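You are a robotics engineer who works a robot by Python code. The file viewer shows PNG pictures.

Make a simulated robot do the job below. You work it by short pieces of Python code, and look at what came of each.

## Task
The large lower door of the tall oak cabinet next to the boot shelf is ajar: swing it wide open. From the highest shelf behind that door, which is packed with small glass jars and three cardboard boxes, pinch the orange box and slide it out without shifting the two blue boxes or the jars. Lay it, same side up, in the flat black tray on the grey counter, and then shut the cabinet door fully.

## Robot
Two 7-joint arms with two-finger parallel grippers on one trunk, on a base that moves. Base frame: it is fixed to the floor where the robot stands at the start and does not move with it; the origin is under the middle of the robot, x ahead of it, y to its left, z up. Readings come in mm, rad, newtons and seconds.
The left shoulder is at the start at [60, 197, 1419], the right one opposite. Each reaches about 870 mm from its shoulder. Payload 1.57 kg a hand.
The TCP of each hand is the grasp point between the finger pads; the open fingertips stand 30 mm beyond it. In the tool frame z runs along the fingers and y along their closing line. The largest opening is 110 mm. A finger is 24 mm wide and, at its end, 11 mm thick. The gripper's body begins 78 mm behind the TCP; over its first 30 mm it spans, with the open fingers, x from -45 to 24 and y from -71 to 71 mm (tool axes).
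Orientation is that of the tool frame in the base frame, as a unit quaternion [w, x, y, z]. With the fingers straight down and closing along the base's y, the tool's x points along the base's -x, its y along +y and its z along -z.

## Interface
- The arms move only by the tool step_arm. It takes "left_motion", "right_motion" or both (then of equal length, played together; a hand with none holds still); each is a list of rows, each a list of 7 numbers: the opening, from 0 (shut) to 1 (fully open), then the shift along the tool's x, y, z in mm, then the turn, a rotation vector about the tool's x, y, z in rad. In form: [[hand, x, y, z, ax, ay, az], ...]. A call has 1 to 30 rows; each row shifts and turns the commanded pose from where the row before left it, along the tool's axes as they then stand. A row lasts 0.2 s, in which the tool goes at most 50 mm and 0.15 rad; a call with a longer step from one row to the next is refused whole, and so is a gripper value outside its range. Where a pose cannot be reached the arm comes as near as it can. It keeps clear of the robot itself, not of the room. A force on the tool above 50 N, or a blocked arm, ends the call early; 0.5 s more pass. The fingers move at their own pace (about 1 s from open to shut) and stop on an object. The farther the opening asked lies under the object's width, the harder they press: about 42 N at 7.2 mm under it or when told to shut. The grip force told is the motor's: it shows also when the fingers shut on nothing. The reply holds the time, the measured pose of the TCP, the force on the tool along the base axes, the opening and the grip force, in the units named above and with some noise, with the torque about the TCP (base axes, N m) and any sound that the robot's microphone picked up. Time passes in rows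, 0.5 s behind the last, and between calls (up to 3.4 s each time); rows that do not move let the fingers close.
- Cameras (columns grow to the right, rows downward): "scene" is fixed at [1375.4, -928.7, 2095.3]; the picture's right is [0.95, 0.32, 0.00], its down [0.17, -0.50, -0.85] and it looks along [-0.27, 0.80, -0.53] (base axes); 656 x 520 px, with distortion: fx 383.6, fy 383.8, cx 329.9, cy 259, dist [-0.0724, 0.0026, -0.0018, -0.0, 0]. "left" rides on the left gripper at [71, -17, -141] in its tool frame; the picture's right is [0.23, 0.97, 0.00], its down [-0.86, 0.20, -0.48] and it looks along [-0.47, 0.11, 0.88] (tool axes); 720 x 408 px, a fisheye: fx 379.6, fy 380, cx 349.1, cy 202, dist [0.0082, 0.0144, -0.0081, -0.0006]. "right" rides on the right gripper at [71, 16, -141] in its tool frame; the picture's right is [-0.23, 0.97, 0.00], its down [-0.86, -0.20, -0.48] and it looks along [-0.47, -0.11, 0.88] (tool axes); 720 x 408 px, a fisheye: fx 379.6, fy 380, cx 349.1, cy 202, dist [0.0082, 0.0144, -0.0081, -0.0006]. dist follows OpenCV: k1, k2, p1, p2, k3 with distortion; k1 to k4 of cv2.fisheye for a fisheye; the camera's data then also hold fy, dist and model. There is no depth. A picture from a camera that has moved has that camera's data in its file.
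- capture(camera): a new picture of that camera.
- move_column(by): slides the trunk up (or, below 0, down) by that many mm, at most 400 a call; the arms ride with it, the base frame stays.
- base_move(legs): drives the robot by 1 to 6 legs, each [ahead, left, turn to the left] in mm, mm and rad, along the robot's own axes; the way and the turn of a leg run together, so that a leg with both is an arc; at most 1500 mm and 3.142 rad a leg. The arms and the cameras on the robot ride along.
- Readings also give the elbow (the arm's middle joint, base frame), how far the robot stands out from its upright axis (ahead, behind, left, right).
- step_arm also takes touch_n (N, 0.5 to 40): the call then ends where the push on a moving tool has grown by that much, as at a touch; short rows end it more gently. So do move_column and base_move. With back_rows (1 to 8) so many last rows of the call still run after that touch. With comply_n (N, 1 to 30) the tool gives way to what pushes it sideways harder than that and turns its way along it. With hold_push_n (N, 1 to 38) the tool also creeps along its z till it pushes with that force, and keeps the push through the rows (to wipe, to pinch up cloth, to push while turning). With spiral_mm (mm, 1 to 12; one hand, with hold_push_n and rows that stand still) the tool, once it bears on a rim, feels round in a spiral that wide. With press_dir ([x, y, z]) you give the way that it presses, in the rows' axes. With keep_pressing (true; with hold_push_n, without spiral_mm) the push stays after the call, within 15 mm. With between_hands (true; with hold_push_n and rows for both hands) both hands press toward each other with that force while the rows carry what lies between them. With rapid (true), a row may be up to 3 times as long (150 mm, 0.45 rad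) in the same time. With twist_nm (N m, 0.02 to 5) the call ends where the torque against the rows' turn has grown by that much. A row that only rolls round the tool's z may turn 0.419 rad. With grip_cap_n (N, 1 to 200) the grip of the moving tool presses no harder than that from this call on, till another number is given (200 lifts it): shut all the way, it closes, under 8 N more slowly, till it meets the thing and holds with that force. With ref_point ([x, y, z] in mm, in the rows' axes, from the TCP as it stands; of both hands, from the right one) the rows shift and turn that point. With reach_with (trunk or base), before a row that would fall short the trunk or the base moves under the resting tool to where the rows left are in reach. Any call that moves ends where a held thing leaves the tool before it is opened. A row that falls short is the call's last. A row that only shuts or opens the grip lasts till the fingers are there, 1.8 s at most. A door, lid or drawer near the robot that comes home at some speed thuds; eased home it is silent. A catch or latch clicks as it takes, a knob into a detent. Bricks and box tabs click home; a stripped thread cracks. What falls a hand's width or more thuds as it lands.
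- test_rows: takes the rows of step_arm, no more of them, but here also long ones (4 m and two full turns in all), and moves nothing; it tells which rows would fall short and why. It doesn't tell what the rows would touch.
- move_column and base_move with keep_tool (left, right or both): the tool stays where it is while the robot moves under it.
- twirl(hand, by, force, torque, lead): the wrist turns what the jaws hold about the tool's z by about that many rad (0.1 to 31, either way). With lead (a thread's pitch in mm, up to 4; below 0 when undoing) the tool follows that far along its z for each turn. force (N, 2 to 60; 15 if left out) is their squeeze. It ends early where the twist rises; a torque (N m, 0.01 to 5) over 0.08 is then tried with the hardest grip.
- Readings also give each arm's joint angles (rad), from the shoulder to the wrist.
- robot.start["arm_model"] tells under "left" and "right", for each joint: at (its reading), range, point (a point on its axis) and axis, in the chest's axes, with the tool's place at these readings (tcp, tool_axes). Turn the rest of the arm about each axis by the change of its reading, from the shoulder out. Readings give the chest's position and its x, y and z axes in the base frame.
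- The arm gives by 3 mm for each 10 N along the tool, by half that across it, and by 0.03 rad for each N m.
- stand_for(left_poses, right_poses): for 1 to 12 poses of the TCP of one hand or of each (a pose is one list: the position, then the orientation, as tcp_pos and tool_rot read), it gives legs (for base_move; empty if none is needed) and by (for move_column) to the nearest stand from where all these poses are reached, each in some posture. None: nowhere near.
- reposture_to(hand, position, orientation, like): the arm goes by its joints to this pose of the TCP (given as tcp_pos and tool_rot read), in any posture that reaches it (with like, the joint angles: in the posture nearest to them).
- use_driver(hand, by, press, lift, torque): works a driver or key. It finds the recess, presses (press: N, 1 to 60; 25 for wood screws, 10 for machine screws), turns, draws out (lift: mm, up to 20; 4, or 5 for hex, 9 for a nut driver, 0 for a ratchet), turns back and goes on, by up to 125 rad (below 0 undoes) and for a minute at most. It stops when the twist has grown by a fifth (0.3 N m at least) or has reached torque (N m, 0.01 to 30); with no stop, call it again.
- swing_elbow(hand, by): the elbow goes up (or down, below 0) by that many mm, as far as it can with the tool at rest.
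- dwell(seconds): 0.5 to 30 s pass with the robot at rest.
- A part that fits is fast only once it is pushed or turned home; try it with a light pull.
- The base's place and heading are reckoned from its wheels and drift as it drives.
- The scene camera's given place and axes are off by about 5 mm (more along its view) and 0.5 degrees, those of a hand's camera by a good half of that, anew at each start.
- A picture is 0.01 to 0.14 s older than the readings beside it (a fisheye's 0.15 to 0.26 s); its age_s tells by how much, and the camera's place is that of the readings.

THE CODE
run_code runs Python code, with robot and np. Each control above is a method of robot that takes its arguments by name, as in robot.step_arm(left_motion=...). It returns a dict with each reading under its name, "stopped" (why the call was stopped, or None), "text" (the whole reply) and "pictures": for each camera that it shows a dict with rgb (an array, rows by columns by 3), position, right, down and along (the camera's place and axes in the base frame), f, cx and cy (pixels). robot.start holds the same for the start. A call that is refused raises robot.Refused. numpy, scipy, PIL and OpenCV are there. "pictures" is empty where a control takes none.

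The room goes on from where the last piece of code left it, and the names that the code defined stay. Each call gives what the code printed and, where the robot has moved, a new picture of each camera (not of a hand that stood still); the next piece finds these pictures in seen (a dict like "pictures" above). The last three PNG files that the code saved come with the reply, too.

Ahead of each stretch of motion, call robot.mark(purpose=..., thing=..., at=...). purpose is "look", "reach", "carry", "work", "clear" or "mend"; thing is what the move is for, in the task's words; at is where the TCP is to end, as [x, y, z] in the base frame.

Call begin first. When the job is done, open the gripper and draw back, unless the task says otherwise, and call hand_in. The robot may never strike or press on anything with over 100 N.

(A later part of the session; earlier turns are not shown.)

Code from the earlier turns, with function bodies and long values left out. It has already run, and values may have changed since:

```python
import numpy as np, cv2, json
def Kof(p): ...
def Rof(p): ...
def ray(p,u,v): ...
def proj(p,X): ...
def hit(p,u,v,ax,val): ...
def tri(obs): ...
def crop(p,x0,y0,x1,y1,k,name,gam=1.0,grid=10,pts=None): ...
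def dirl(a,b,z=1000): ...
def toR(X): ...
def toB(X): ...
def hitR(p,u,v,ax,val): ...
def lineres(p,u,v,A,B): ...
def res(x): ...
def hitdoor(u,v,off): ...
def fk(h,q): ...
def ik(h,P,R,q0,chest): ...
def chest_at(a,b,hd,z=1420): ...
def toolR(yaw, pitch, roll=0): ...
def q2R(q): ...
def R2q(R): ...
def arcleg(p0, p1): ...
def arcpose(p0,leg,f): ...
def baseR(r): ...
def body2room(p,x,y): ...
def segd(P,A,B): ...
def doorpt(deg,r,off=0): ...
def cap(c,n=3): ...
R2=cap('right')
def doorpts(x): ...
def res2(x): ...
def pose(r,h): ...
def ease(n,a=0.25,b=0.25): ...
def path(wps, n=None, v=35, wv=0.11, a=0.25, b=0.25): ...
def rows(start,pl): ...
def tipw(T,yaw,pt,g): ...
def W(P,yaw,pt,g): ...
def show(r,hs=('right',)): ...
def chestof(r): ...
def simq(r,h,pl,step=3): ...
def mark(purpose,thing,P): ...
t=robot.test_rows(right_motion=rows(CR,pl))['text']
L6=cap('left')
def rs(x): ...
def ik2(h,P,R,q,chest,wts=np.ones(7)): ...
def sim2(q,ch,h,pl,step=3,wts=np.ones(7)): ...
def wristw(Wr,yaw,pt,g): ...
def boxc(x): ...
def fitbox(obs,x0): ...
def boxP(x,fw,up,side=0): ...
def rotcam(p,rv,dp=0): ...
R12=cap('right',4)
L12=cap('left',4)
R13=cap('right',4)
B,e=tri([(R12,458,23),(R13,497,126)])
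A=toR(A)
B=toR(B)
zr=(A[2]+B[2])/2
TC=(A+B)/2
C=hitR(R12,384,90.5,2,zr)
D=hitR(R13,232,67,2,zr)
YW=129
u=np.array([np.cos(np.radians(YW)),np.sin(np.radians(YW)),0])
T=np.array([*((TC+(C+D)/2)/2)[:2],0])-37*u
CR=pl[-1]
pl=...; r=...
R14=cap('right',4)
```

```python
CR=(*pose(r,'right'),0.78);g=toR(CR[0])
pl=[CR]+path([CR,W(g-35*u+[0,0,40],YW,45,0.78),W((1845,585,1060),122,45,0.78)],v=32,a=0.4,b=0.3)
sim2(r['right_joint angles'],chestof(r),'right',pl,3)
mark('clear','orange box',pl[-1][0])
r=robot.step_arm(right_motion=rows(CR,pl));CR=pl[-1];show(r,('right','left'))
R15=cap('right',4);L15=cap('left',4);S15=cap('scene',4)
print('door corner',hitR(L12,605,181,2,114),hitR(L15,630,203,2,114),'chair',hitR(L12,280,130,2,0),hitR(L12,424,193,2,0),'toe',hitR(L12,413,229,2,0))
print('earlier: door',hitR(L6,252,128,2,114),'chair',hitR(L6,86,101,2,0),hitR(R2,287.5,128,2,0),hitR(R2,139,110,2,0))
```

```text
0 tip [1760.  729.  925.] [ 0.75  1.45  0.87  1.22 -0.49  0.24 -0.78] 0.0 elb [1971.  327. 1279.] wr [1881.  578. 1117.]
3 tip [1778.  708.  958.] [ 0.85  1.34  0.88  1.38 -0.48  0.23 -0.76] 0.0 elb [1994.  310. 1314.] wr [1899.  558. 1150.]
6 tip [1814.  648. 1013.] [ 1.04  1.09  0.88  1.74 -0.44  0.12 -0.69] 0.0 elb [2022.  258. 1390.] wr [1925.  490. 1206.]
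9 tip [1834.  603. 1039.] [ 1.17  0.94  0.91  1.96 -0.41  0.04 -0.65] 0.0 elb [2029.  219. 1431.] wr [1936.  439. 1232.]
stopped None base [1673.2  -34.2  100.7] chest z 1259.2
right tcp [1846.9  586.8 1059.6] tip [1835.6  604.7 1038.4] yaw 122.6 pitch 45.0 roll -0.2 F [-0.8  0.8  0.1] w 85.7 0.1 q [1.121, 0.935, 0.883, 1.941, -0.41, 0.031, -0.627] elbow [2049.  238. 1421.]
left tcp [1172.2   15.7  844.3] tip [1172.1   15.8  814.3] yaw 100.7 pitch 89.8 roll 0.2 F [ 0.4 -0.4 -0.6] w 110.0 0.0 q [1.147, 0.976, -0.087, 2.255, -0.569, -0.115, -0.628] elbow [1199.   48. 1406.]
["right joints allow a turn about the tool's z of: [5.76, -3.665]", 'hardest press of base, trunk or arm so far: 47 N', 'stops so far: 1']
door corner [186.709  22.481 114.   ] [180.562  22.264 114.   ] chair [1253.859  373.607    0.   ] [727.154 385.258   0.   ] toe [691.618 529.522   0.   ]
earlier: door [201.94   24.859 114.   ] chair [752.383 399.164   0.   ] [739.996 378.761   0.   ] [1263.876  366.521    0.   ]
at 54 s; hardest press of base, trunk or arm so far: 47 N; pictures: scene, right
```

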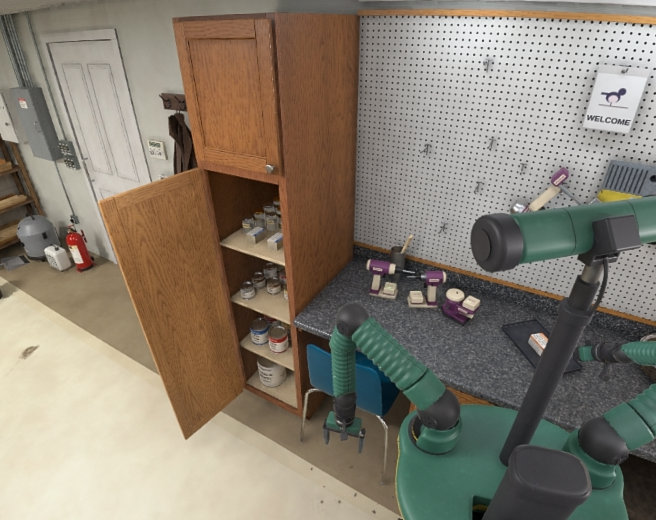

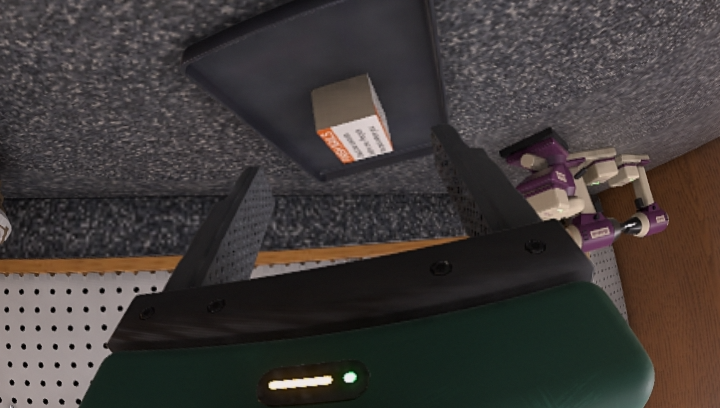

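```python
bp=baseR(r)
def room2body(p,P):
    h=np.radians(p[2]);d=np.array(P[:2])-p[:2];return np.array([d[0]*np.cos(h)+d[1]*np.sin(h),-d[0]*np.sin(h)+d[1]*np.cos(h)])
LHb=room2body(bp,toR(r['left_tcp_pos']));RHb=room2body(bp,toR(r['right_tcp_pos']));REb=room2body(bp,toR(r['right_elbow']))
ST4=(565,-405,80);leg=arcleg(bp,ST4);print(leg,LHb,RHb)
for f_ in np.linspace(0,1,11):
    p=arcpose(bp,leg,f_);print(p.round(),{n:body2room(p,*xy).round().tolist() for n,xy in dict(LH=LHb,RH=RHb,FL=(300,260),FR=(300,-260),B=(-330,0)).items()})
ch=chest_at(*ST4,z=1259)
L_=W((*body2room(ST4,*LHb),844),80,90,1)
ZT=980
pa=path([L_,tipw((118,-40,900),62,58,0.1),tipw((*doorpt(98,402,38),ZT),45,30,0)])
q=sim2(r['left_joint angles'],ch,'left',pa,3)
def closew(dg): return tipw((*doorpt(dg,402,9),ZT),np.interp(dg,[0,20,45,70,98],[72,56,42,40,45]),np.interp(dg,[0,45],[22,30]),0)
pb=path([pa[-1]]+[closew(d) for d in (97,85,70,55,40,25,12,0)])
q=sim2(q,ch,'left',pb,3)
```

```text
[-365.60865527825206, 1116.6928634536257, -0.36201485285596374] [142.419 482.935] [ 577.728 -286.391]
[1673.  -34.  101.] {'LH': [1172.0, 16.0], 'RH': [1847.0, 587.0], 'FL': [1362.0, 212.0], 'FR': [1873.0, 309.0], 'B': [1735.0, -358.0]}
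[1569.  -89.   99.] {'LH': [1070.0, -21.0], 'RH': [1765.0, 525.0], 'FL': [1267.0, 168.0], 'FR': [1781.0, 247.0], 'B': [1619.0, -415.0]}
[1464. -140.   97.] {'LH': [967.0, -54.0], 'RH': [1682.0, 467.0], 'FL': [1171.0, 128.0], 'FR': [1687.0, 188.0], 'B': [1501.0, -468.0]}
[1356. -187.   95.] {'LH': [863.0, -83.0], 'RH': [1596.0, 411.0], 'FL': [1073.0, 91.0], 'FR': [1591.0, 132.0], 'B': [1382.0, -516.0]}
[1247. -231.   92.] {'LH': [758.0, -109.0], 'RH': [1508.0, 359.0], 'FL': [974.0, 58.0], 'FR': [1494.0, 80.0], 'B': [1261.0, -560.0]}
[1136. -270.   90.] {'LH': [652.0, -131.0], 'RH': [1419.0, 310.0], 'FL': [874.0, 28.0], 'FR': [1394.0, 32.0], 'B': [1138.0, -600.0]}
[1024. -305.   88.] {'LH': [545.0, -148.0], 'RH': [1327.0, 264.0], 'FL': [773.0, 2.0], 'FR': [1293.0, -13.0], 'B': [1014.0, -635.0]}
[ 911. -336.   86.] {'LH': [438.0, -162.0], 'RH': [1234.0, 221.0], 'FL': [671.0, -20.0], 'FR': [1190.0, -54.0], 'B': [889.0, -666.0]}
[ 796. -363.   84.] {'LH': [330.0, -172.0], 'RH': [1140.0, 182.0], 'FL': [568.0, -38.0], 'FR': [1085.0, -91.0], 'B': [763.0, -692.0]}
[ 681. -386.   82.] {'LH': [222.0, -179.0], 'RH': [1044.0, 146.0], 'FL': [465.0, -53.0], 'FR': [980.0, -125.0], 'B': [635.0, -713.0]}
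[ 565. -405.   80.] {'LH': [114.0, -181.0], 'RH': [947.0, 114.0], 'FL': [361.0, -64.0], 'FR': [873.0, -155.0], 'B': [508.0, -730.0]}
0 tip [ 114. -176.  817.] [ 1.28  0.99 -0.02  2.2  -0.64 -0.06 -0.66] 0.0 elb [ 134. -186. 1400.] wr [ 112. -181. 1090.]
3 tip [ 114. -125.  845.] [ 1.61  0.95  0.31  2.18 -0.78  0.06 -0.77] 0.0 elb [ 114. -265. 1411.] wr [  94. -178. 1112.]
6 tip [117. -57. 888.] [ 2.04  1.14  0.78  2.09 -0.82  0.32 -1.05] 0.0 elb [  96. -372. 1365.] wr [  62. -171. 1130.]
9 tip [130.   1. 932.] [ 2.17  1.42  1.06  1.92 -0.71  0.63 -1.35] 0.0 elb [  89. -412. 1288.] wr [  23. -151. 1131.]
12 tip [159.  45. 970.] [ 2.14  1.62  1.2   1.77 -0.6   0.84 -1.53] 0.0 elb [  85. -400. 1231.] wr [   2. -121. 1120.]
14 tip [166.  55. 980.] [ 2.12  1.66  1.23  1.73 -0.57  0.89 -1.57] 0.0 elb [  84. -393. 1219.] wr [  -1. -112. 1116.]
0 tip [171.  54. 980.] [ 2.13  1.66  1.22  1.75 -0.58  0.88 -1.57] 0.0 elb [  85. -395. 1219.] wr [   4. -113. 1116.]
3 tip [211.  50. 980.] [ 2.16  1.64  1.19  1.91 -0.61  0.77 -1.52] 0.0 elb [  87. -405. 1225.] wr [  43. -117. 1116.]
6 tip [291.  47. 980.] [ 2.13  1.59  1.12  2.13 -0.68  0.56 -1.43] 0.0 elb [  84. -398. 1237.] wr [ 117. -113. 1116.]
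9 tip [388.  67. 980.] [ 1.89  1.51  1.03  2.29 -0.75  0.22 -1.27] 0.0 elb [  71. -326. 1260.] wr [ 207.  -85. 1116.]
12 tip [478. 110. 980.] [ 1.45  1.37  0.93  2.32 -0.66 -0.2  -1.11] 0.0 elb [  97. -193. 1301.] wr [ 299.  -45. 1116.]
15 tip [554. 173. 980.] [ 1.05  1.33  0.91  2.18 -0.43 -0.43 -1.05] 0.0 elb [ 165.  -94. 1312.] wr [ 383.    8. 1114.]
18 tip [612. 254. 980.] [ 0.75  1.37  0.92  1.92 -0.22 -0.56 -1.03] 0.0 elb [ 240.  -36. 1299.] wr [ 461.   64. 1104.]
21 tip [649. 345. 980.] [ 0.48  1.44  0.91  1.56 -0.04 -0.6  -1.02] 0.0 elb [ 316.   -6. 1277.] wr [ 529.  127. 1093.]
24 tip [660. 411. 980.] [ 0.29  1.52  0.88  1.21  0.11 -0.56 -1.04] 0.0 elb [ 374.    1. 1253.] wr [ 569.  176. 1085.]
27 tip [662. 439. 980.] [ 0.2   1.56  0.87  1.03  0.19 -0.52 -1.07] 0.0 elb [ 402.    0. 1239.] wr [ 584.  198. 1082.]
at 54 s; hardest press of base, trunk or arm so far: 47 N; pictures: none, as the robot has not moved
```

```python
def simall(q,ch,h,pl):
    q=np.array(q,float);Q=[];E=[]
    for p,R,g in pl:
        q,e,pts=ik2(h,p,R,q,ch);Q.append(q);E.append(e)
    return np.array(Q),max(E)
for st in [(575,-385,88),(575,-370,95),(560,-400,90)]:
  for ys in ([75,62,52,52,58],[72,58,46,46,55]):
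    ch=chest_at(*st,z=1259);L_=W((*body2room(st,*LHb),844),st[2],90,1)
    pa=path([L_,tipw((110,-60,890),80,55,0.1),tipw((*doorpt(98,404,38),ZT),ys[-1],30,0)])
    def closew(dg): return tipw((*doorpt(dg,404,9),ZT),np.interp(dg,[0,20,45,70,98],ys),np.interp(dg,[0,45],[22,30]),0)
    pb=path([pa[-1]]+[closew(d) for d in (97,85,70,55,40,25,12,0)])
    Q,e=simall(r['left_joint angles'],ch,'left',pa+pb);print(st,ys,round(e,1),'\n  min',Q.min(0).round(2),'max',Q.max(0).round(2))
```

```text
(575, -385, 88) [75, 62, 52, 52, 58] 0.0 
  min [ 0.    0.96 -0.02  0.96 -1.02 -0.73 -1.27] max [ 2.17  1.72  1.24  2.46  0.28  0.66 -0.65]
(575, -385, 88) [72, 58, 46, 46, 55] 0.0 
  min [-0.    0.95 -0.02  0.97 -1.04 -0.64 -1.32] max [ 2.16  1.74  1.26  2.39  0.21  0.73 -0.65]
(575, -370, 95) [75, 62, 52, 52, 58] 0.0 
  min [-0.17  0.96 -0.02  0.86 -1.04 -0.72 -1.24] max [ 2.    1.72  1.24  2.44  0.32  0.63 -0.65]
(575, -370, 95) [72, 58, 46, 46, 55] 0.0 
  min [-0.18  0.95 -0.02  0.87 -1.05 -0.62 -1.29] max [ 2.    1.74  1.26  2.37  0.25  0.71 -0.65]
(560, -400, 90) [75, 62, 52, 52, 58] 0.0 
  min [-0.18  0.95 -0.02  0.67 -1.08 -0.69 -1.18] max [ 2.05  1.73  1.24  2.42  0.43  0.6  -0.65]
(560, -400, 90) [72, 58, 46, 46, 55] 0.0 
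  min [-0.18  0.95 -0.02  0.7  -1.09 -0.59 -1.24] max [ 2.05  1.75  1.27  2.35  0.34  0.68 -0.65]
at 54 s; hardest press of base, trunk or arm so far: 47 N; pictures: none, as the robot has not moved
```

```python
def jpath(h,q0,q1,ch,n,g0,g1):
    out=[]
    for t in ease(n):
        p,R,_=fk(h,np.array(q0)*(1-t)+np.array(q1)*t);U,_,Vt=np.linalg.svd(ch[1]@R);out.append((ch[1]@p+ch[0],U@Vt,float(np.interp(t,[0,.5],[g0,g1]))))
    return out
for st in [(575,-385,85),(570,-400,80)]:
  for ys in ([75,60,48,48,55],):
    ch=chest_at(*st,z=1259);q0=np.array(r['left_joint angles'])
    tg=tipw((*doorpt(98,404,45),ZT),ys[-1],30,0)
    q1,e,_=ik('left',tg[0],tg[1],np.array([1.2,1,0.2,2,-1.3,-0.9,0.3]),ch);print(q1,e)
    pa=jpath('left',q0,q1,ch,15,1,0)
    q=sim2(q0,ch,'left',pa,2)
    def closew(dg): return tipw((*doorpt(dg,404,9),ZT),np.interp(dg,[0,20,45,70,98],ys),np.interp(dg,[0,45],[22,30]),0)
    pb=path([pa[-1]]+[closew(d) for d in (97,85,70,55,40,25,12,0)])
    sim2(q,ch,'left',pb,4)
```

```text
[ 1.21   0.977 -0.017  1.877 -1.887 -1.131  0.312] 0.005402011156599423
0 tip [ 117. -186.  820.] [ 1.15  0.98 -0.08  2.25 -0.57 -0.13 -0.63] 0.0 elb [ 142. -175. 1403.] wr [ 123. -190. 1093.]
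2 tip [  92. -147.  824.] [ 1.2   0.97 -0.04  2.21 -0.61 -0.21 -0.65] 0.0 elb [ 137. -186. 1404.] wr [ 113. -184. 1093.]
4 tip [ 67. -80. 841.] [ 1.35  0.98  0.12  2.15 -0.74 -0.29 -0.66] 0.0 elb [ 123. -219. 1402.] wr [  96. -175. 1095.]
6 tip [ 64. -18. 869.] [ 1.59  1.03  0.38  2.08 -1.01 -0.26 -0.6 ] 0.0 elb [ 104. -274. 1389.] wr [  78. -166. 1098.]
8 tip [ 82.  29. 904.] [ 1.92  1.24  0.77  2.02  0.59  0.06 -2.48] 0.0 elb [  88. -363. 1335.] wr [  61. -157. 1102.]
10 tip [115.  55. 941.] [ 1.89  1.22  0.76  1.95  0.58  0.34 -2.46] 0.0 elb [  87. -352. 1340.] wr [  43. -149. 1108.]
12 tip [146.  58. 969.] [ 1.84  1.19  0.73  1.9   0.55  0.58 -2.4 ] 0.0 elb [  88. -338. 1349.] wr [  29. -142. 1114.]
14 tip [159.  54. 980.] [ 1.82  1.18  0.72  1.88  0.53  0.67 -2.37] 0.0 elb [  89. -332. 1352.] wr [  24. -139. 1116.]
0 tip [164.  53. 980.] [ 1.83  1.18  0.72  1.89  0.53  0.66 -2.38] 0.0 elb [  89. -334. 1353.] wr [  28. -140. 1116.]
4 tip [227.  47. 980.] [ 1.88  1.19  0.78  2.11  0.57  0.48 -2.47] 0.0 elb [  90. -350. 1351.] wr [  88. -145. 1116.]
8 tip [353.  55. 980.] [ 1.85  1.35  0.9   2.37  0.61  0.12 -2.57] 0.0 elb [  79. -340. 1306.] wr [ 198. -124. 1116.]
12 tip [476. 107. 980.] [ 1.62  1.77  1.09  2.42  0.56 -0.43 -2.55] 0.0 elb [  86. -266. 1182.] wr [ 318.  -69. 1116.]
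16 tip [576. 196. 980.] [ 1.19  2.07  1.31  2.17  0.43 -0.72 -2.45] 0.0 elb [ 162. -155. 1103.] wr [ 426.    9. 1111.]
20 tip [641. 314. 980.] [ 0.7   2.21  1.63  1.73  0.2  -0.79 -2.31] 0.0 elb [ 271.  -83. 1074.] wr [ 525.   96. 1096.]
24 tip [662. 411. 980.] [ 0.32  2.15  1.85  1.24  0.04 -0.72 -2.13] 0.0 elb [ 358.  -42. 1095.] wr [ 584.  171. 1085.]
27 tip [664. 439. 980.] [ 0.2   2.11  1.9   1.04 -0.01 -0.67 -2.07] 0.0 elb [ 387.  -33. 1108.] wr [ 599.  195. 1082.]
[ 1.279  0.98  -0.044  1.869 -1.876 -1.153  0.31 ] 0.005395554628269493
0 tip [ 130. -162.  820.] [ 1.15  0.98 -0.08  2.25 -0.57 -0.13 -0.63] 0.0 elb [ 157. -154. 1403.] wr [ 137. -167. 1093.]
2 tip [ 107. -124.  824.] [ 1.21  0.97 -0.04  2.21 -0.61 -0.21 -0.65] 0.0 elb [ 150. -165. 1404.] wr [ 126. -163. 1093.]
4 tip [ 82. -60. 841.] [ 1.37  0.98  0.11  2.15 -0.74 -0.29 -0.66] 0.0 elb [ 132. -200. 1402.] wr [ 106. -157. 1095.]
6 tip [ 78.  -2. 870.] [ 1.62  1.03  0.36  2.08 -1.02 -0.27 -0.59] 0.0 elb [ 109. -257. 1390.] wr [  86. -151. 1098.]
8 tip [ 93.  40. 905.] [ 1.41  0.98  0.13  2.01 -1.46 -0.62 -0.07] 0.0 elb [ 127. -210. 1401.] wr [  66. -146. 1103.]
10 tip [121.  60. 941.] [ 1.43  0.99  0.15  1.94 -1.74 -0.8   0.15] 0.0 elb [ 125. -215. 1401.] wr [  46. -143. 1108.]
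12 tip [148.  59. 969.] [ 1.43  0.99  0.13  1.89 -1.92 -0.97  0.3 ] 0.0 elb [ 126. -214. 1401.] wr [  30. -140. 1114.]
14 tip [159.  54. 980.] [ 1.42  0.98  0.12  1.87 -1.98 -1.04  0.36] 0.0 elb [ 126. -213. 1401.] wr [  24. -139. 1116.]
0 tip [164.  53. 980.] [ 1.42  0.98  0.13  1.89 -1.98 -1.03  0.34] 0.0 elb [ 127. -214. 1403.] wr [  28. -140. 1116.]
4 tip [227.  47. 980.] [ 1.42  0.93  0.18  2.1  -1.87 -0.93  0.18] 0.0 elb [ 134. -215. 1416.] wr [  88. -145. 1116.]
8 tip [353.  55. 980.] [ 1.35  0.94  0.35  2.37 -1.57 -0.76 -0.15] 0.0 elb [ 144. -190. 1416.] wr [ 198. -124. 1116.]
12 tip [476. 107. 980.] [ 1.05  1.02  0.54  2.42 -0.92 -0.73 -0.52] 0.0 elb [ 184. -112. 1394.] wr [ 318.  -69. 1116.]
16 tip [576. 196. 980.] [ 0.68  1.1   0.64  2.18 -0.46 -0.75 -0.6 ] 0.0 elb [ 267.  -42. 1374.] wr [ 426.    9. 1111.]
20 tip [641. 314. 980.] [ 0.36  1.23  0.64  1.74 -0.11 -0.72 -0.64] 0.0 elb [ 354.   -5. 1336.] wr [ 525.   96. 1096.]
24 tip [662. 411. 980.] [ 0.13  1.37  0.58  1.25  0.17 -0.61 -0.72] 0.0 elb [ 422.    3. 1291.] wr [ 584.  172. 1085.]
27 tip [664. 439. 980.] [ 0.06  1.44  0.55  1.06  0.28 -0.56 -0.77] 0.0 elb [ 443.    2. 1271.] wr [ 599.  195. 1082.]
at 54 s; hardest press of base, trunk or arm so far: 47 N; pictures: none, as the robot has not moved
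```

```python
ST4=(560,-405,82);leg=arcleg(bp,ST4);print(leg)
mark('reach','cabinet door',toB([*body2room(ST4,*LHb),844]))
r=robot.base_move(legs=[leg]);show(r,('right','left'))
R16=cap('right',4);L16=cap('left',4);S16=cap('scene',4)
```

```text
[-345.5964593204487, 1126.7973134885387, -0.3271082678160771]
stopped None base [ 596.  -414.7   83.2] chest z 1254.5
right tcp [ 959.1  130.1 1057.2] tip [ 953.8  150.6 1036. ] yaw 104.4 pitch 45.1 roll 0.2 F [-0.4  0.2 -0.7] w 85.7 0.0 q [1.105, 0.874, 0.871, 2.0, -0.387, -0.016, -0.602] elbow [1033. -269. 1438.]
left tcp [ 141.4 -208.6  844.3] tip [ 141.3 -208.7  814.3] yaw 83.0 pitch 89.9 roll 0.1 F [-0.1 -0.2 -0.1] w 110.0 0.0 q [1.22, 0.988, -0.054, 2.22, -0.604, -0.082, -0.648] elbow [ 163. -204. 1400.]
['hardest press of base, trunk or arm so far: 47 N', 'stops so far: 1']
at 60 s; hardest press of base, trunk or arm so far: 47 N; pictures: scene, right, left
```

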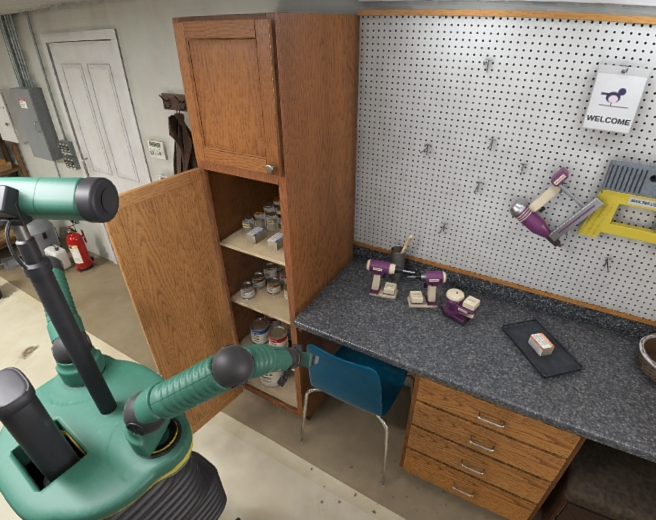

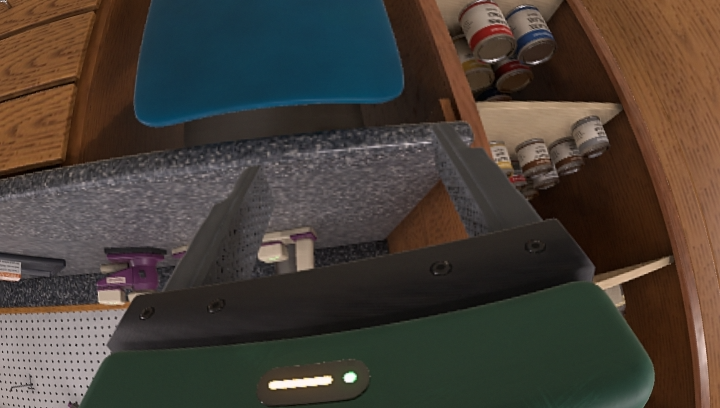

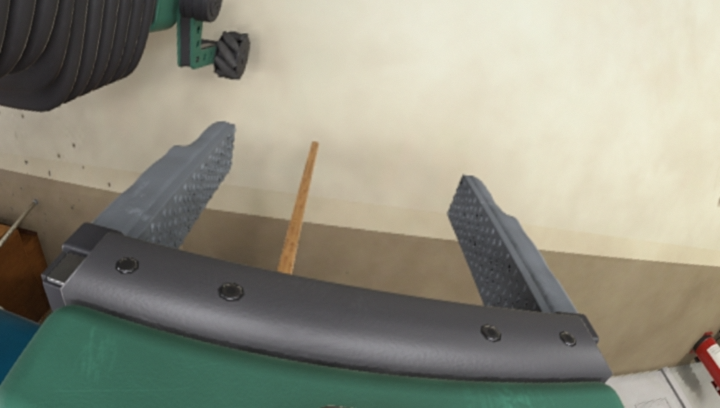

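```python
crop(L16,250,125,350,285,7,'a.png',0.8)
crop(R16,440,60,720,330,4,'b.png',0.6)
print('cam',toR(L16['position']))
print('edge',[hitR(L16,u,v,2,114).round(1) for u,v in [(312,141),(319,142)]])
print('strip',[hitR(L16,u,v,2,0).round() for u,v in [(0,170),(110,190),(220,210),(440,241),(715,265)]])
print('chair',hitR(L16,36,202,2,0),'toe',hitR(L16,36,232,2,0))
print('shelf left end',hitR(R16,671,265,2,1162),'counter corner',hitR(R16,473,139,2,905))
```

```text
cam [ 150.932 -281.087  983.2  ]
edge [array([205.2,  33.4, 114. ]), array([188. ,  34.3, 114. ])]
strip [array([1449.,  256.,    0.]), array([885., 292.,  -0.]), array([486., 324.,   0.]), array([-214.,  364.,    0.]), array([-1790.,   419.,     0.])]
chair [1274.39   378.985    0.   ] toe [1332.985  523.896    0.   ]
shelf left end [ 307.401  492.444 1162.   ] counter corner [731.681 419.774 905.   ]
at 60 s; hardest press of base, trunk or arm so far: 47 N; pictures: a.png, b.png
```

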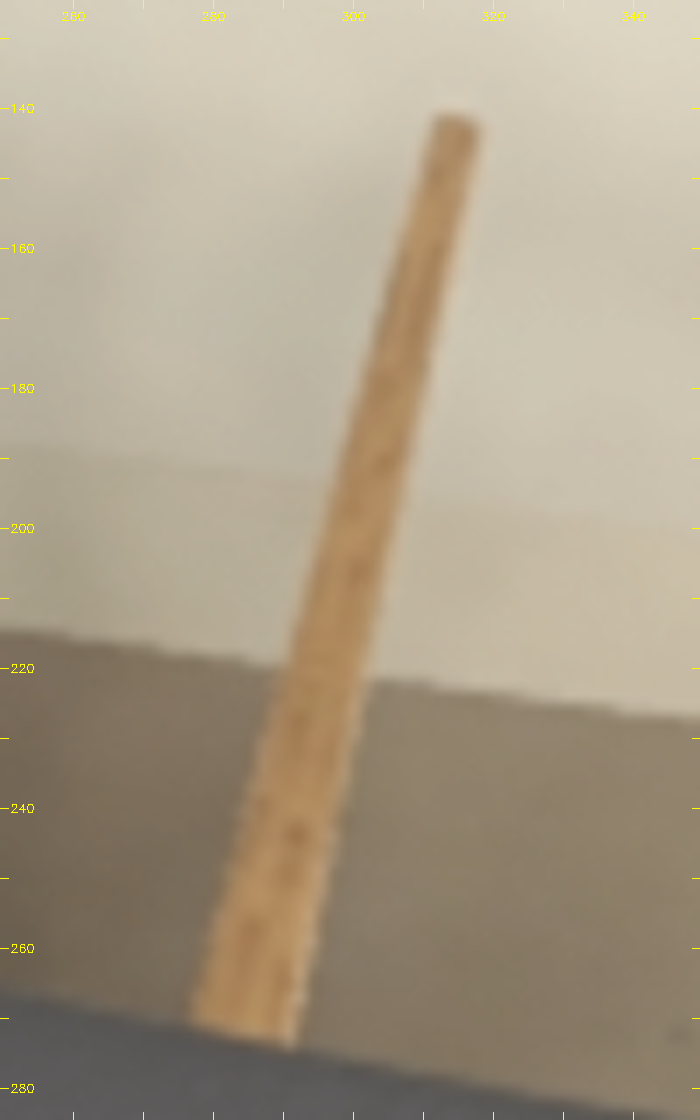

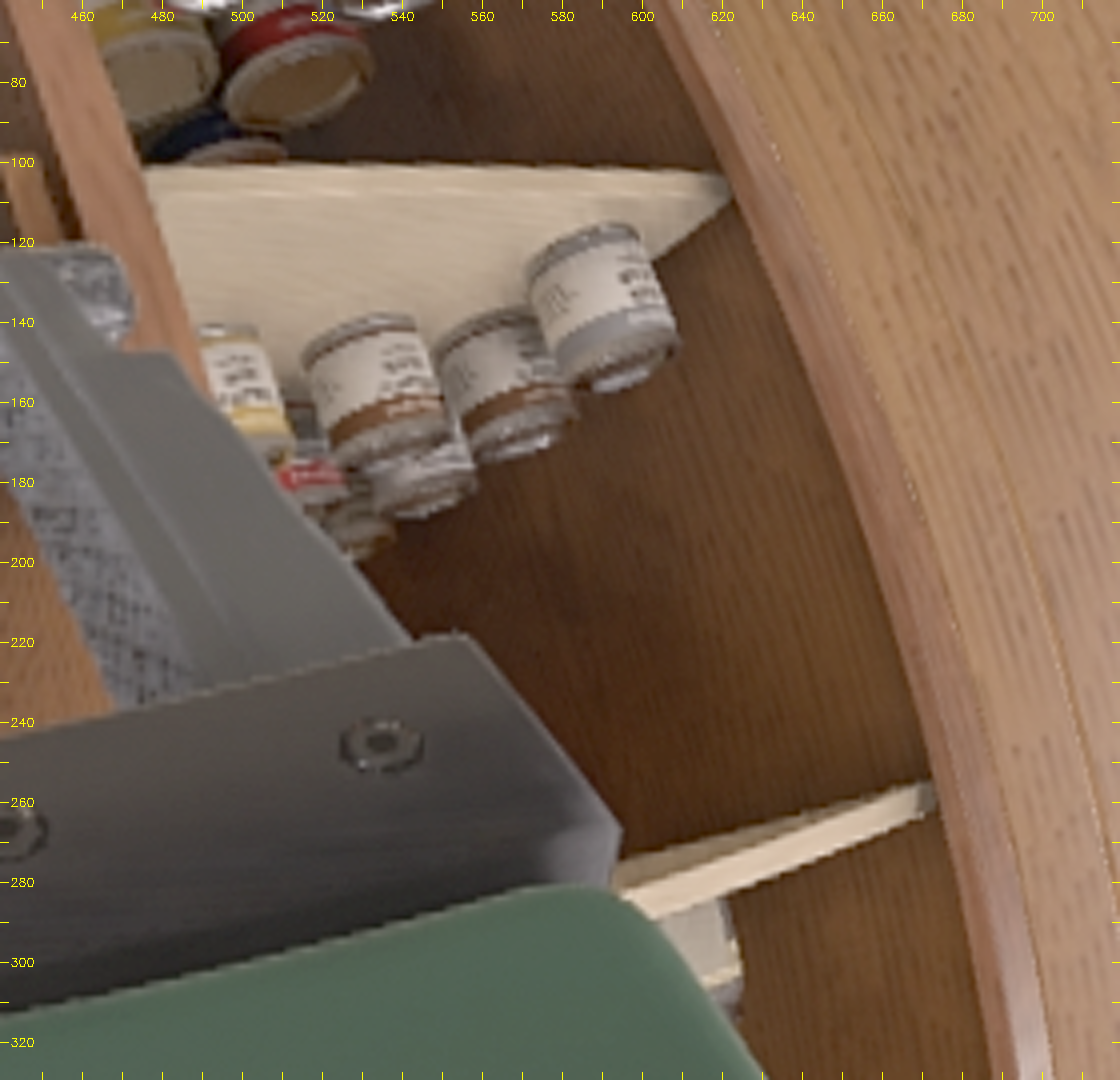

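```python
HG=np.array([257.,461.]);ch=chestof(r);q0=np.array(r['left_joint angles'])
tg=tipw((88,28,972),68,35,1)
q1,e,_=ik('left',tg[0],tg[1],np.array([1.2,1,0.0,2,-1.7,-1.0,0.3]),ch);print(q1,e)
for p,R,g in jpath('left',q0,q1,ch,10,1,1):
    pts=[toR(p+R@np.array(v)) for v in [(sx,sy*w_,z) for sy in (-1,1) for sx,w_,z in [(-12,67,30),(12,67,30),(-45,80,-78),(24,80,-78),(-45,80,-130),(90,35,-150)]]]
    print(toR(p+30*R[:,2]).round(),round(min(segd(x[:2],HG,doorpt(99.2,434)) for x in pts)))
ys=[72,58,48,48,55]
def closew(dg,off=9): return tipw((*doorpt(dg,400,off),ZT),np.interp(dg,[0,20,45,70,98],ys),np.interp(dg,[0,45],[20,30]),0)
pb=path([tg,closew(99,35)]+[closew(d) for d in (97,85,70,55,40,25,12,-2)])
sim2(q1,ch,'left',pb,4)
```

```text
[ 1.281  0.946 -0.082  1.813 -1.804 -1.078  0.428] 0.003043743364271327
[ 122. -193.  808.] 196
[  97. -165.  813.] 177
[  66. -121.  826.] 152
[ 45. -77. 846.] 131
[ 37. -38. 871.] 109
[ 39.  -6. 898.] 91
[ 51.  16. 926.] 73
[ 68.  27. 951.] 56
[ 82.  29. 966.] 45
[ 88.  28. 972.] 42
0 tip [ 92.  33. 973.] [ 1.27  0.95 -0.08  1.81 -1.81 -1.08  0.43] 0.0 elb [ 149. -212. 1402.] wr [   5. -174. 1128.]
4 tip [144.  69. 979.] [ 1.21  0.99 -0.02  1.75 -1.88 -1.14  0.43] 0.0 elb [ 152. -190. 1391.] wr [  15. -127. 1119.]
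8 tip [263.  62. 980.] [ 1.15  0.89  0.07  2.11 -1.72 -1.01  0.16] 0.0 elb [ 174. -182. 1418.] wr [ 120. -126. 1117.]
12 tip [396.  86. 980.] [ 0.99  0.88  0.26  2.32 -1.38 -0.86 -0.1 ] 0.0 elb [ 205. -145. 1421.] wr [ 238.  -90. 1117.]
16 tip [513. 153. 980.] [ 0.7   0.94  0.43  2.26 -0.87 -0.77 -0.27] 0.0 elb [ 264.  -86. 1407.] wr [ 356.  -24. 1116.]
20 tip [601. 256. 980.] [ 0.4   1.07  0.49  1.92 -0.5  -0.7  -0.32] 0.0 elb [ 335.  -40. 1372.] wr [ 457.   59. 1102.]
24 tip [648. 377. 980.] [ 0.14  1.26  0.45  1.41 -0.19 -0.59 -0.37] 0.0 elb [ 409.  -15. 1314.] wr [ 539.  150. 1084.]
28 tip [657. 452. 980.] [-0.01  1.45  0.39  0.92  0.01 -0.41 -0.42] 0.0 elb [ 455.  -14. 1256.] wr [ 573.  211. 1075.]
30 tip [657. 466. 980.] [-0.05  1.5   0.36  0.8   0.06 -0.36 -0.44] 0.0 elb [ 465.  -16. 1240.] wr [ 578.  222. 1073.]
at 60 s; hardest press of base, trunk or arm so far: 47 N; pictures: none, as the robot has not moved
```

```python
mark('reach','cabinet door',tg[0])
r=robot.reposture_to(hand='left',position=[float(v) for v in tg[0]],orientation=[float(v) for v in R2q(tg[1])],like=[float(v) for v in q1]);show(r,('left',))
L17=cap('left',4)
pts=[toB([*doorpt(99.2,rr,0),z]) for rr in (0,434) for z in np.linspace(700,1100,17)]
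crop(L17,100,0,460,300,3,'a.png',0.7,pts=proj(L17,pts))
```

```text
stopped None base [ 596.  -414.7   83.2] chest z 1256.0
left tcp [ 77.7   4.3 989.7] tip [ 87.   26.9 972.4] yaw 67.7 pitch 35.3 roll -0.2 F [-0.  -0.3 -0.4] w 110.0 0.0 q [1.283, 0.983, -0.075, 1.752, -1.826, -1.079, 0.469] elbow [ 155. -222. 1402.]
['hardest press of base, trunk or arm so far: 47 N', 'stops so far: 1']
at 62 s; hardest press of base, trunk or arm so far: 47 N; pictures: scene, left, a.png
```

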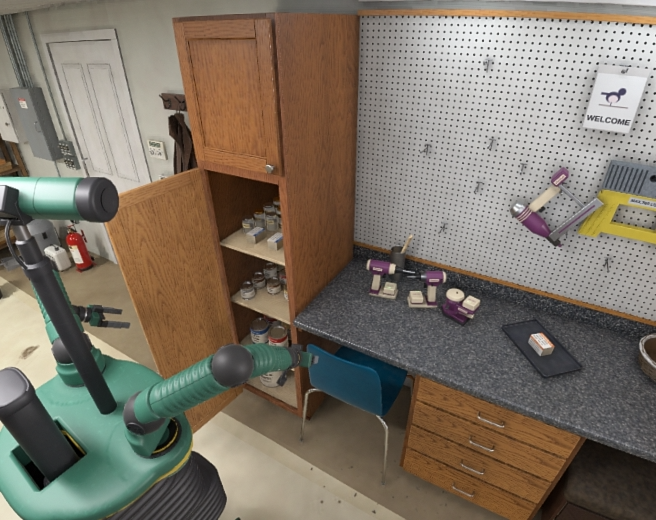

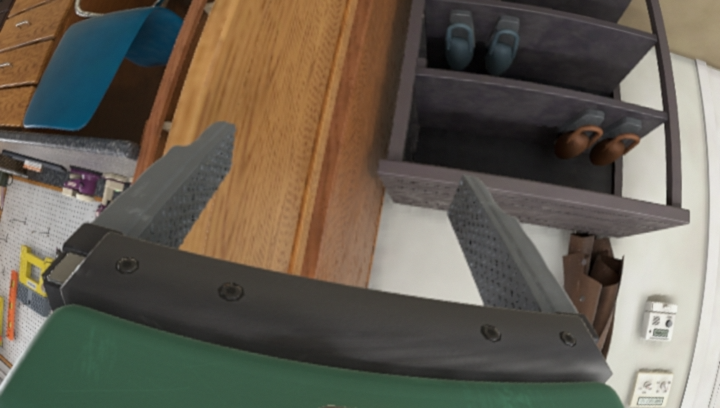

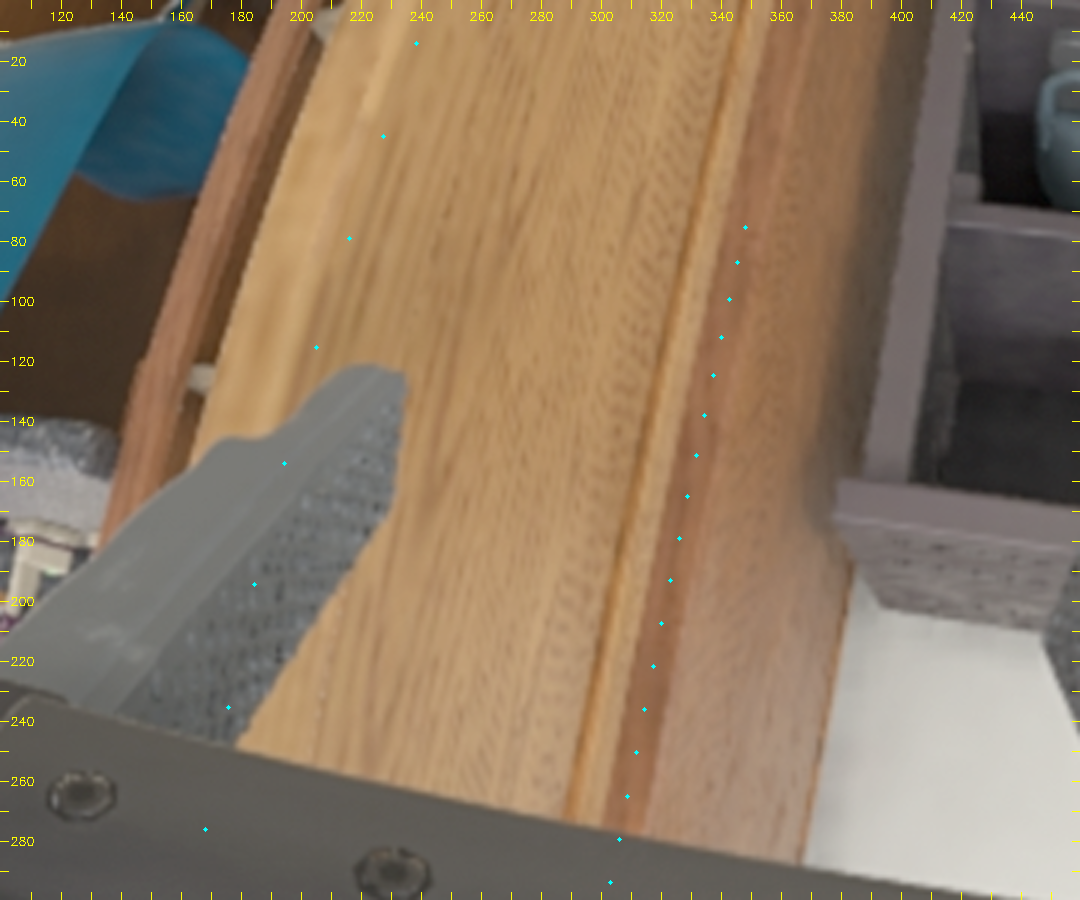

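```python
def tri2(obs):
    A=np.zeros((2,2));b=np.zeros(2)
    for p,u_,v_ in obs:
        o_,d=ray(p,u_,v_);o_=toR(o_)[:2];d=toR(d)[:2];d/=np.linalg.norm(d);M=np.eye(2)-np.outer(d,d);A+=M;b+=M@o_
    return np.linalg.solve(A,b)
R17=cap('right',2)
print('stile outer',tri2([(L17,168,56),(R16,454,95)]))
print('stile inner',tri2([(L17,178,56),(R16,475,100)]))
print('hinge',tri2([(L17,318,180),(R16,668,180)]))
print('edge outer',tri2([(L17,210,80),(L16,292,273)]),'inner',tri2([(L17,185,80),(L16,277,270)]))
```

```text
stile outer [720.898 453.166]
stile inner [686.556 453.776]
hinge [271.939 463.708]
edge outer [189.04   28.998] inner [208.276  26.757]
at 62 s; hardest press of base, trunk or arm so far: 47 N; pictures: none, as the robot has not moved
```

```python
HG=np.array([268.,457.]);CL=(*pose(r,'left'),0)
pa=path([CL,closew(100.5,28)],n=7,a=0.6,b=0)
pb=path([pa[-1]]+[closew(d) for d in (99,85,70,55,40,25,10)],n=23,a=0.12,b=0.3)
pl=pa+pb;m=rows(CL,pl);print(np.linalg.norm(np.array(m)[:,1:4],axis=1).round())
# one smooth speed profile over the whole way
dense=path([CL,closew(100.5,28)]+[closew(d) for d in (99,85,70,55,40,25,10)],n=600,a=0,b=0)
sd=np.r_[0,np.cumsum(np.linalg.norm(np.diff([CL[0]]+[d[0] for d in dense],axis=0),axis=1))][1:]
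vv=np.interp(np.arange(30),[0,3,8,13,22,29],[5,13,17,38,38,6]);cs=np.cumsum(vv)/vv.sum()*sd[-1]
pl=[dense[min(599,np.searchsorted(sd,c))] for c in cs];m=rows(CL,pl);print(np.linalg.norm(np.array(m)[:,1:4],axis=1).round())
Q,e=simall(r['left_joint angles'],chestof(r),'left',pl);print(Q.min(0),Q.max(0),e)
t=robot.test_rows(left_motion=m)['text'];print(t)
if 'every row' in t and Q[:,0].min()>-0.3:
    mark('work','cabinet door',pl[-1][0])
    r=robot.step_arm(left_motion=m);CL=pl[-1];show(r,('left',))
```

```text
[ 3.  7. 11. 15. 17. 17. 17.  8. 20. 31. 35. 35. 35. 35. 35. 35. 35. 35. 35. 35. 35. 35. 35. 33. 28. 24. 19. 14. 10.  5.]
Traceback (most recent call last):
  File "code45", line 7, in <module>
    dense=path([CL,closew(100.5,28)]+[closew(d) for d in (99,85,70,55,40,25,10)],n=600,a=0,b=0)
  File "code13", line 14, in path
    t=np.minimum(ease(n,a,b)*T[-1],T[-1])
                 ~~~~^^^^^^^
  File "code13", line 7, in ease
    c=np.r_[0,np.cumsum((v[1:]+v[:-1])/2)];c/=c[-1];return np.interp(np.arange(1,n+1)/n,t,c)
                         ~^^^^
IndexError: invalid index to scalar variable.
at 62 s; hardest press of base, trunk or arm so far: 47 N; pictures: none, as the robot has not moved
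```

```python
dense=path([CL,closew(100.5,28)]+[closew(d) for d in (99,85,70,55,40,25,10)],n=600,a=0.002,b=0.002)
sd=np.cumsum(np.linalg.norm(np.diff([CL[0]]+[d[0] for d in dense],axis=0),axis=1))
vv=np.interp(np.arange(30),[0,3,8,13,22,29],[5,13,17,38,38,6]);cs=np.cumsum(vv)/vv.sum()*sd[-1]
pl=[dense[min(599,np.searchsorted(sd,c))] for c in cs];m=rows(CL,pl);print(np.linalg.norm(np.array(m)[:,1:4],axis=1).round())
Q,e=simall(r['left_joint angles'],chestof(r),'left',pl);print(Q.min(0),Q.max(0),e)
t=robot.test_rows(left_motion=m)['text'];print(t)
if 'every row' in t and Q[:,0].min()>-0.3:
    mark('work','cabinet door',pl[-1][0])
    r=robot.step_arm(left_motion=m);CL=pl[-1];show(r,('left',))
```

```text
[ 5.  7. 11. 12. 14. 14. 16. 16. 16. 22. 24. 29. 34. 38. 37. 37. 38. 38. 37. 37. 38. 38. 38. 33. 29. 24. 20. 15. 10.  6.]
[ 0.119  0.874 -0.071  1.381 -1.879 -1.128 -0.426] [ 1.282  1.28   0.514  2.358 -0.128 -0.591  0.444] 5.77441404266361e-13
every row is in reach
stopped None base [ 596.  -414.7   83.2] chest z 1256.1
left tcp [648.6 356.2 991.9] tip [660.1 381.4 980.6] yaw 65.4 pitch 22.2 roll 0.3 F [ 0.1  0.1 -0.2] w 0.0 32.7 q [0.12, 1.288, 0.445, 1.351, -0.166, -0.574, -0.372] elbow [ 426.  -23. 1312.]
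["left joints allow a turn about the tool's z of: [2.094, -3.142]", 'hardest press of base, trunk or arm so far: 47 N', 'stops so far: 1']
at 69 s; hardest press of base, trunk or arm so far: 47 N; pictures: scene, left
```

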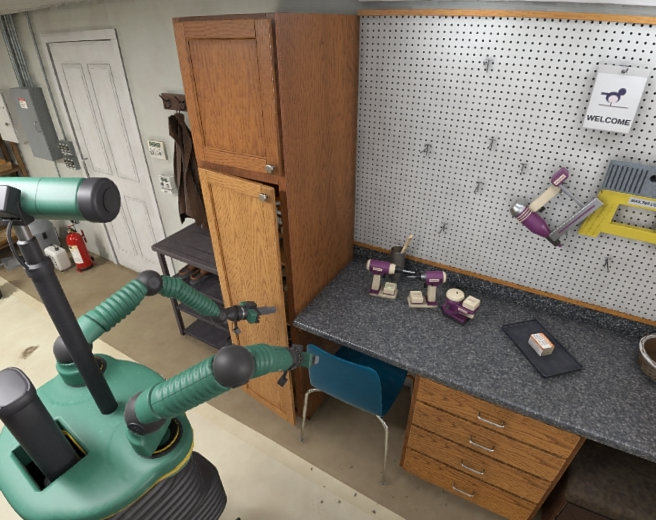

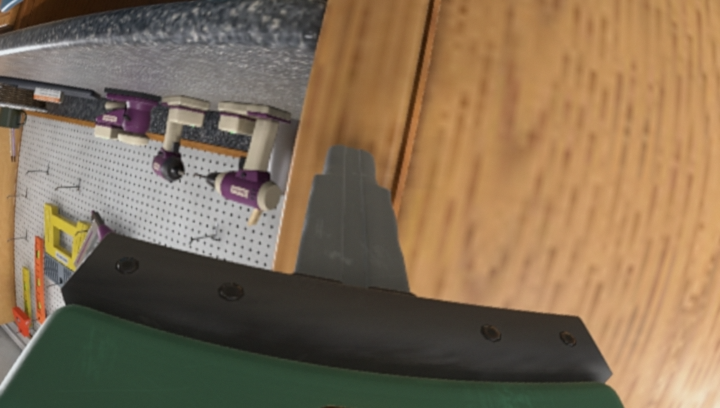

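```python
d_=np.r_[5*np.arange(1,8),35+2.5*np.arange(1,17)]
pl=[closew(10-np.degrees(x/400)) for x in d_]
mark('work','cabinet door',closew(3)[0])
r=robot.step_arm(left_motion=rows(CL,pl),touch_n=10);show(r,('left',))
R18=cap('right',4);S18=cap('scene',6)
crop(R18,400,0,640,240,4,'a.png',0.7);crop(S18,230,130,310,230,10,'b.png',0.7)
```

```text
stopped stopped in row 19 (left hand): the force on the tool changed by as much as was asked; the commanded pose now lies on the row's line, as far along as the tool got base [ 596.  -414.7   83.2] chest z 1255.4
left tcp [656.6 409.9 990.5] tip [665.6 436.6 980.2] yaw 71.3 pitch 20.0 roll 0.2 F [-0.8 -3.1  0.6] w 0.0 32.1 q [-0.009, 1.428, 0.379, 0.991, 0.012, -0.464, -0.412] elbow [ 469.  -21. 1268.]
["left joints allow a turn about the tool's z of: [1.92, -3.142]", 'heard: click', 'hardest press of base, trunk or arm so far: 47 N', 'stops so far: 1', "stopped in row 19 (left hand): the force on the tool changed by as much as was asked; the commanded pose now lies on the row's line, as far along as the tool got"]
at 73 s; hardest press of base, trunk or arm so far: 47 N; pictures: scene, left, a.png, b.png
```

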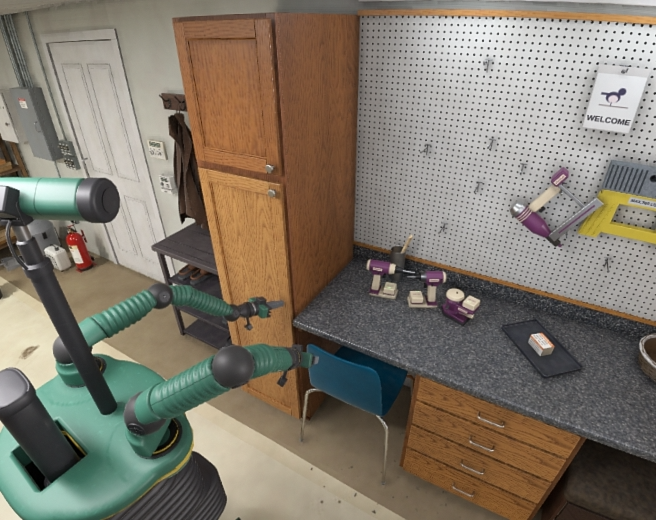

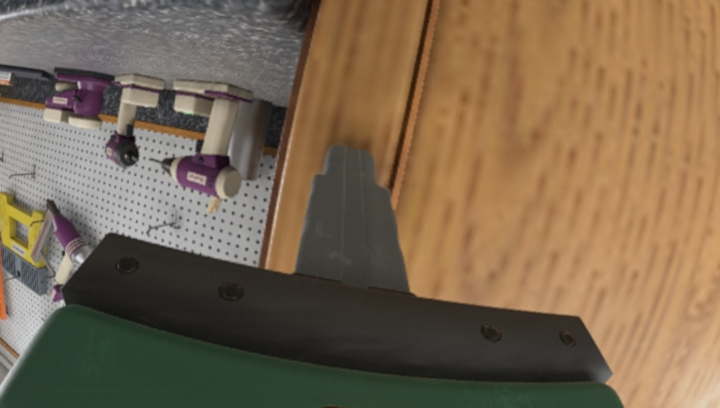

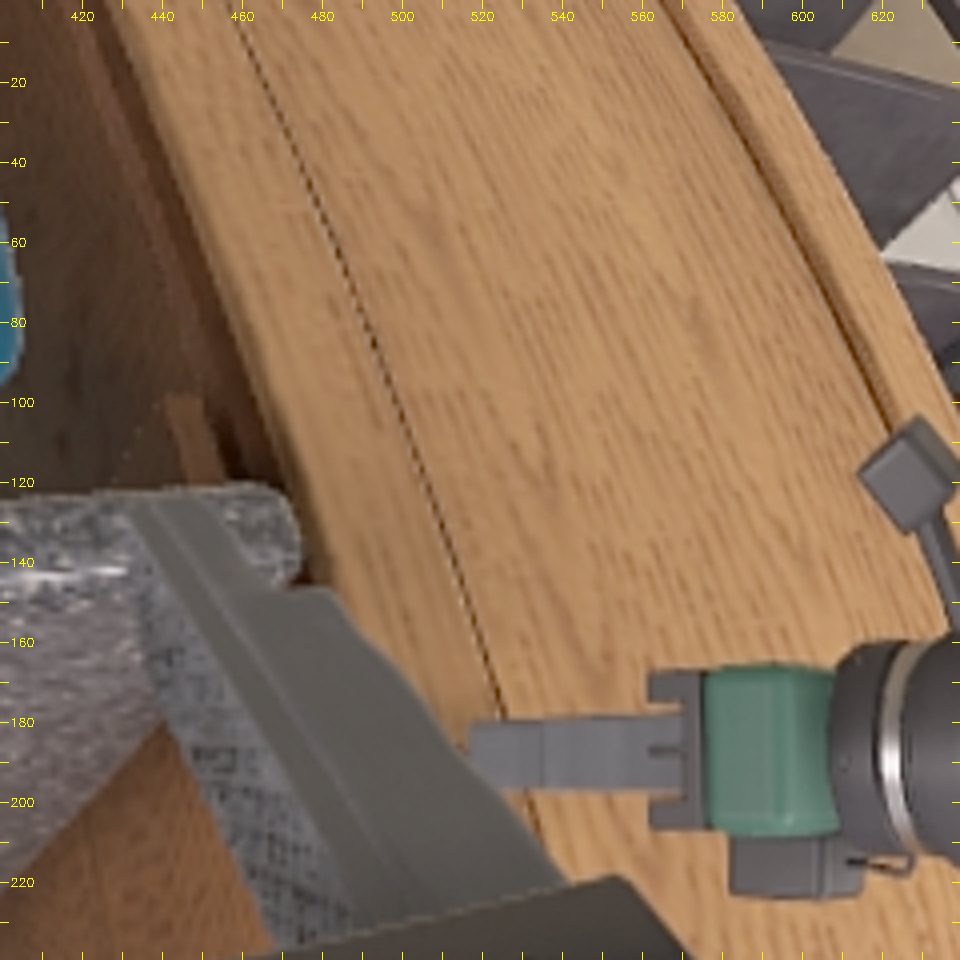

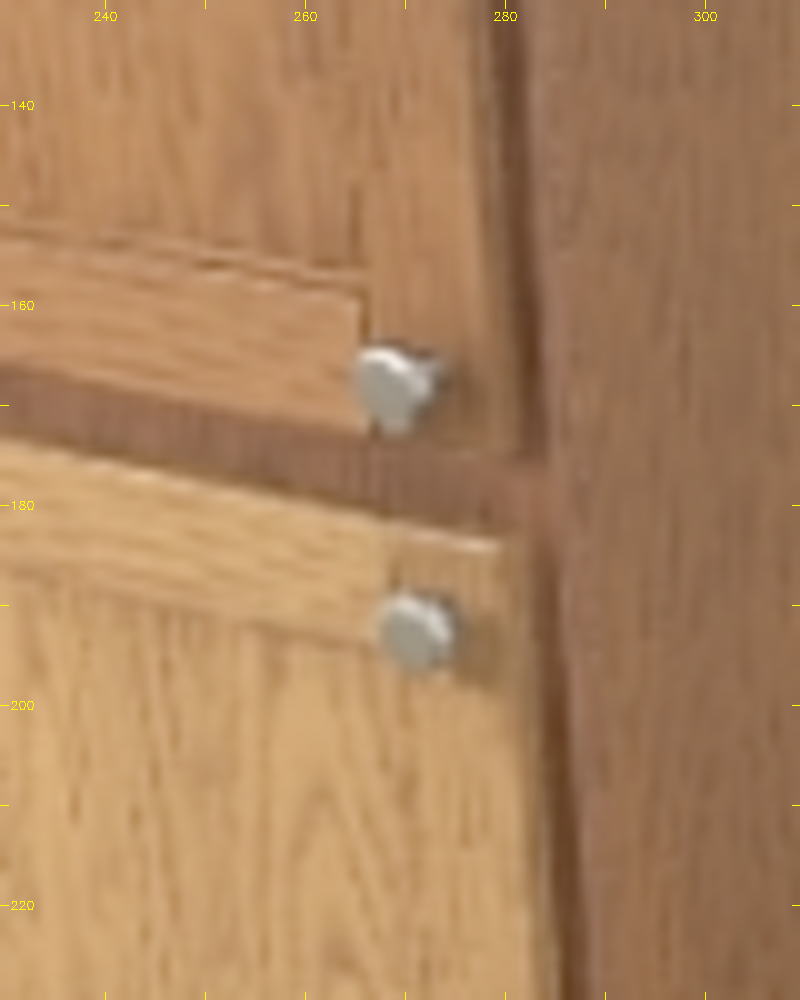

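```python
CL=(*pose(r,'left'),0);g=toR(CL[0])
pl=path([CL,(toB(g+[-15,-40,0]),CL[1],0),(toB(g+[-70,-180,0]),CL[1],1)],n=9,a=0.3,b=0.35)
Q,e=simall(r['left_joint angles'],chestof(r),'left',pl);print(Q.min(0),Q.max(0))
mark('clear','cabinet door',pl[-1][0])
r=robot.step_arm(left_motion=rows(CL,pl));show(r,('left','right'))
S19=cap('scene',6);R19=cap('right',4)
crop(S19,230,130,310,230,10,'a.png',0.7);crop(S19,480,300,620,400,8,'b.png',0.7);crop(R19,400,0,640,240,4,'c.png',0.7)
```

```text
[-0.013  1.104  0.371  1.083 -0.06  -1.108 -0.426] [ 0.166  1.385  0.387  1.993  0.038 -0.521 -0.367]
stopped None base [ 596.  -414.7   83.2] chest z 1255.8
left tcp [587.7 231.  991.1] tip [596.7 257.7 980.8] yaw 71.3 pitch 20.1 roll 0.3 F [ 0.2 -0.3 -0.6] w 109.9 0.0 q [0.19, 1.115, 0.386, 1.976, -0.084, -1.089, -0.363] elbow [ 405.  -36. 1366.]
right tcp [ 958.3  131.1 1056. ] tip [ 953.   151.6 1034.7] yaw 104.3 pitch 45.1 roll 0.1 F [-0.4  0.1 -0.5] w 85.7 0.1 q [1.107, 0.873, 0.871, 2.005, -0.386, -0.019, -0.602] elbow [1034. -268. 1437.]
["left joints allow a turn about the tool's z of: [2.094, -3.665]", 'hardest press of base, trunk or arm so far: 47 N', 'stops so far: 1']
at 76 s; hardest press of base, trunk or arm so far: 47 N; pictures: scene, left, a.png, b.png, c.png
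```

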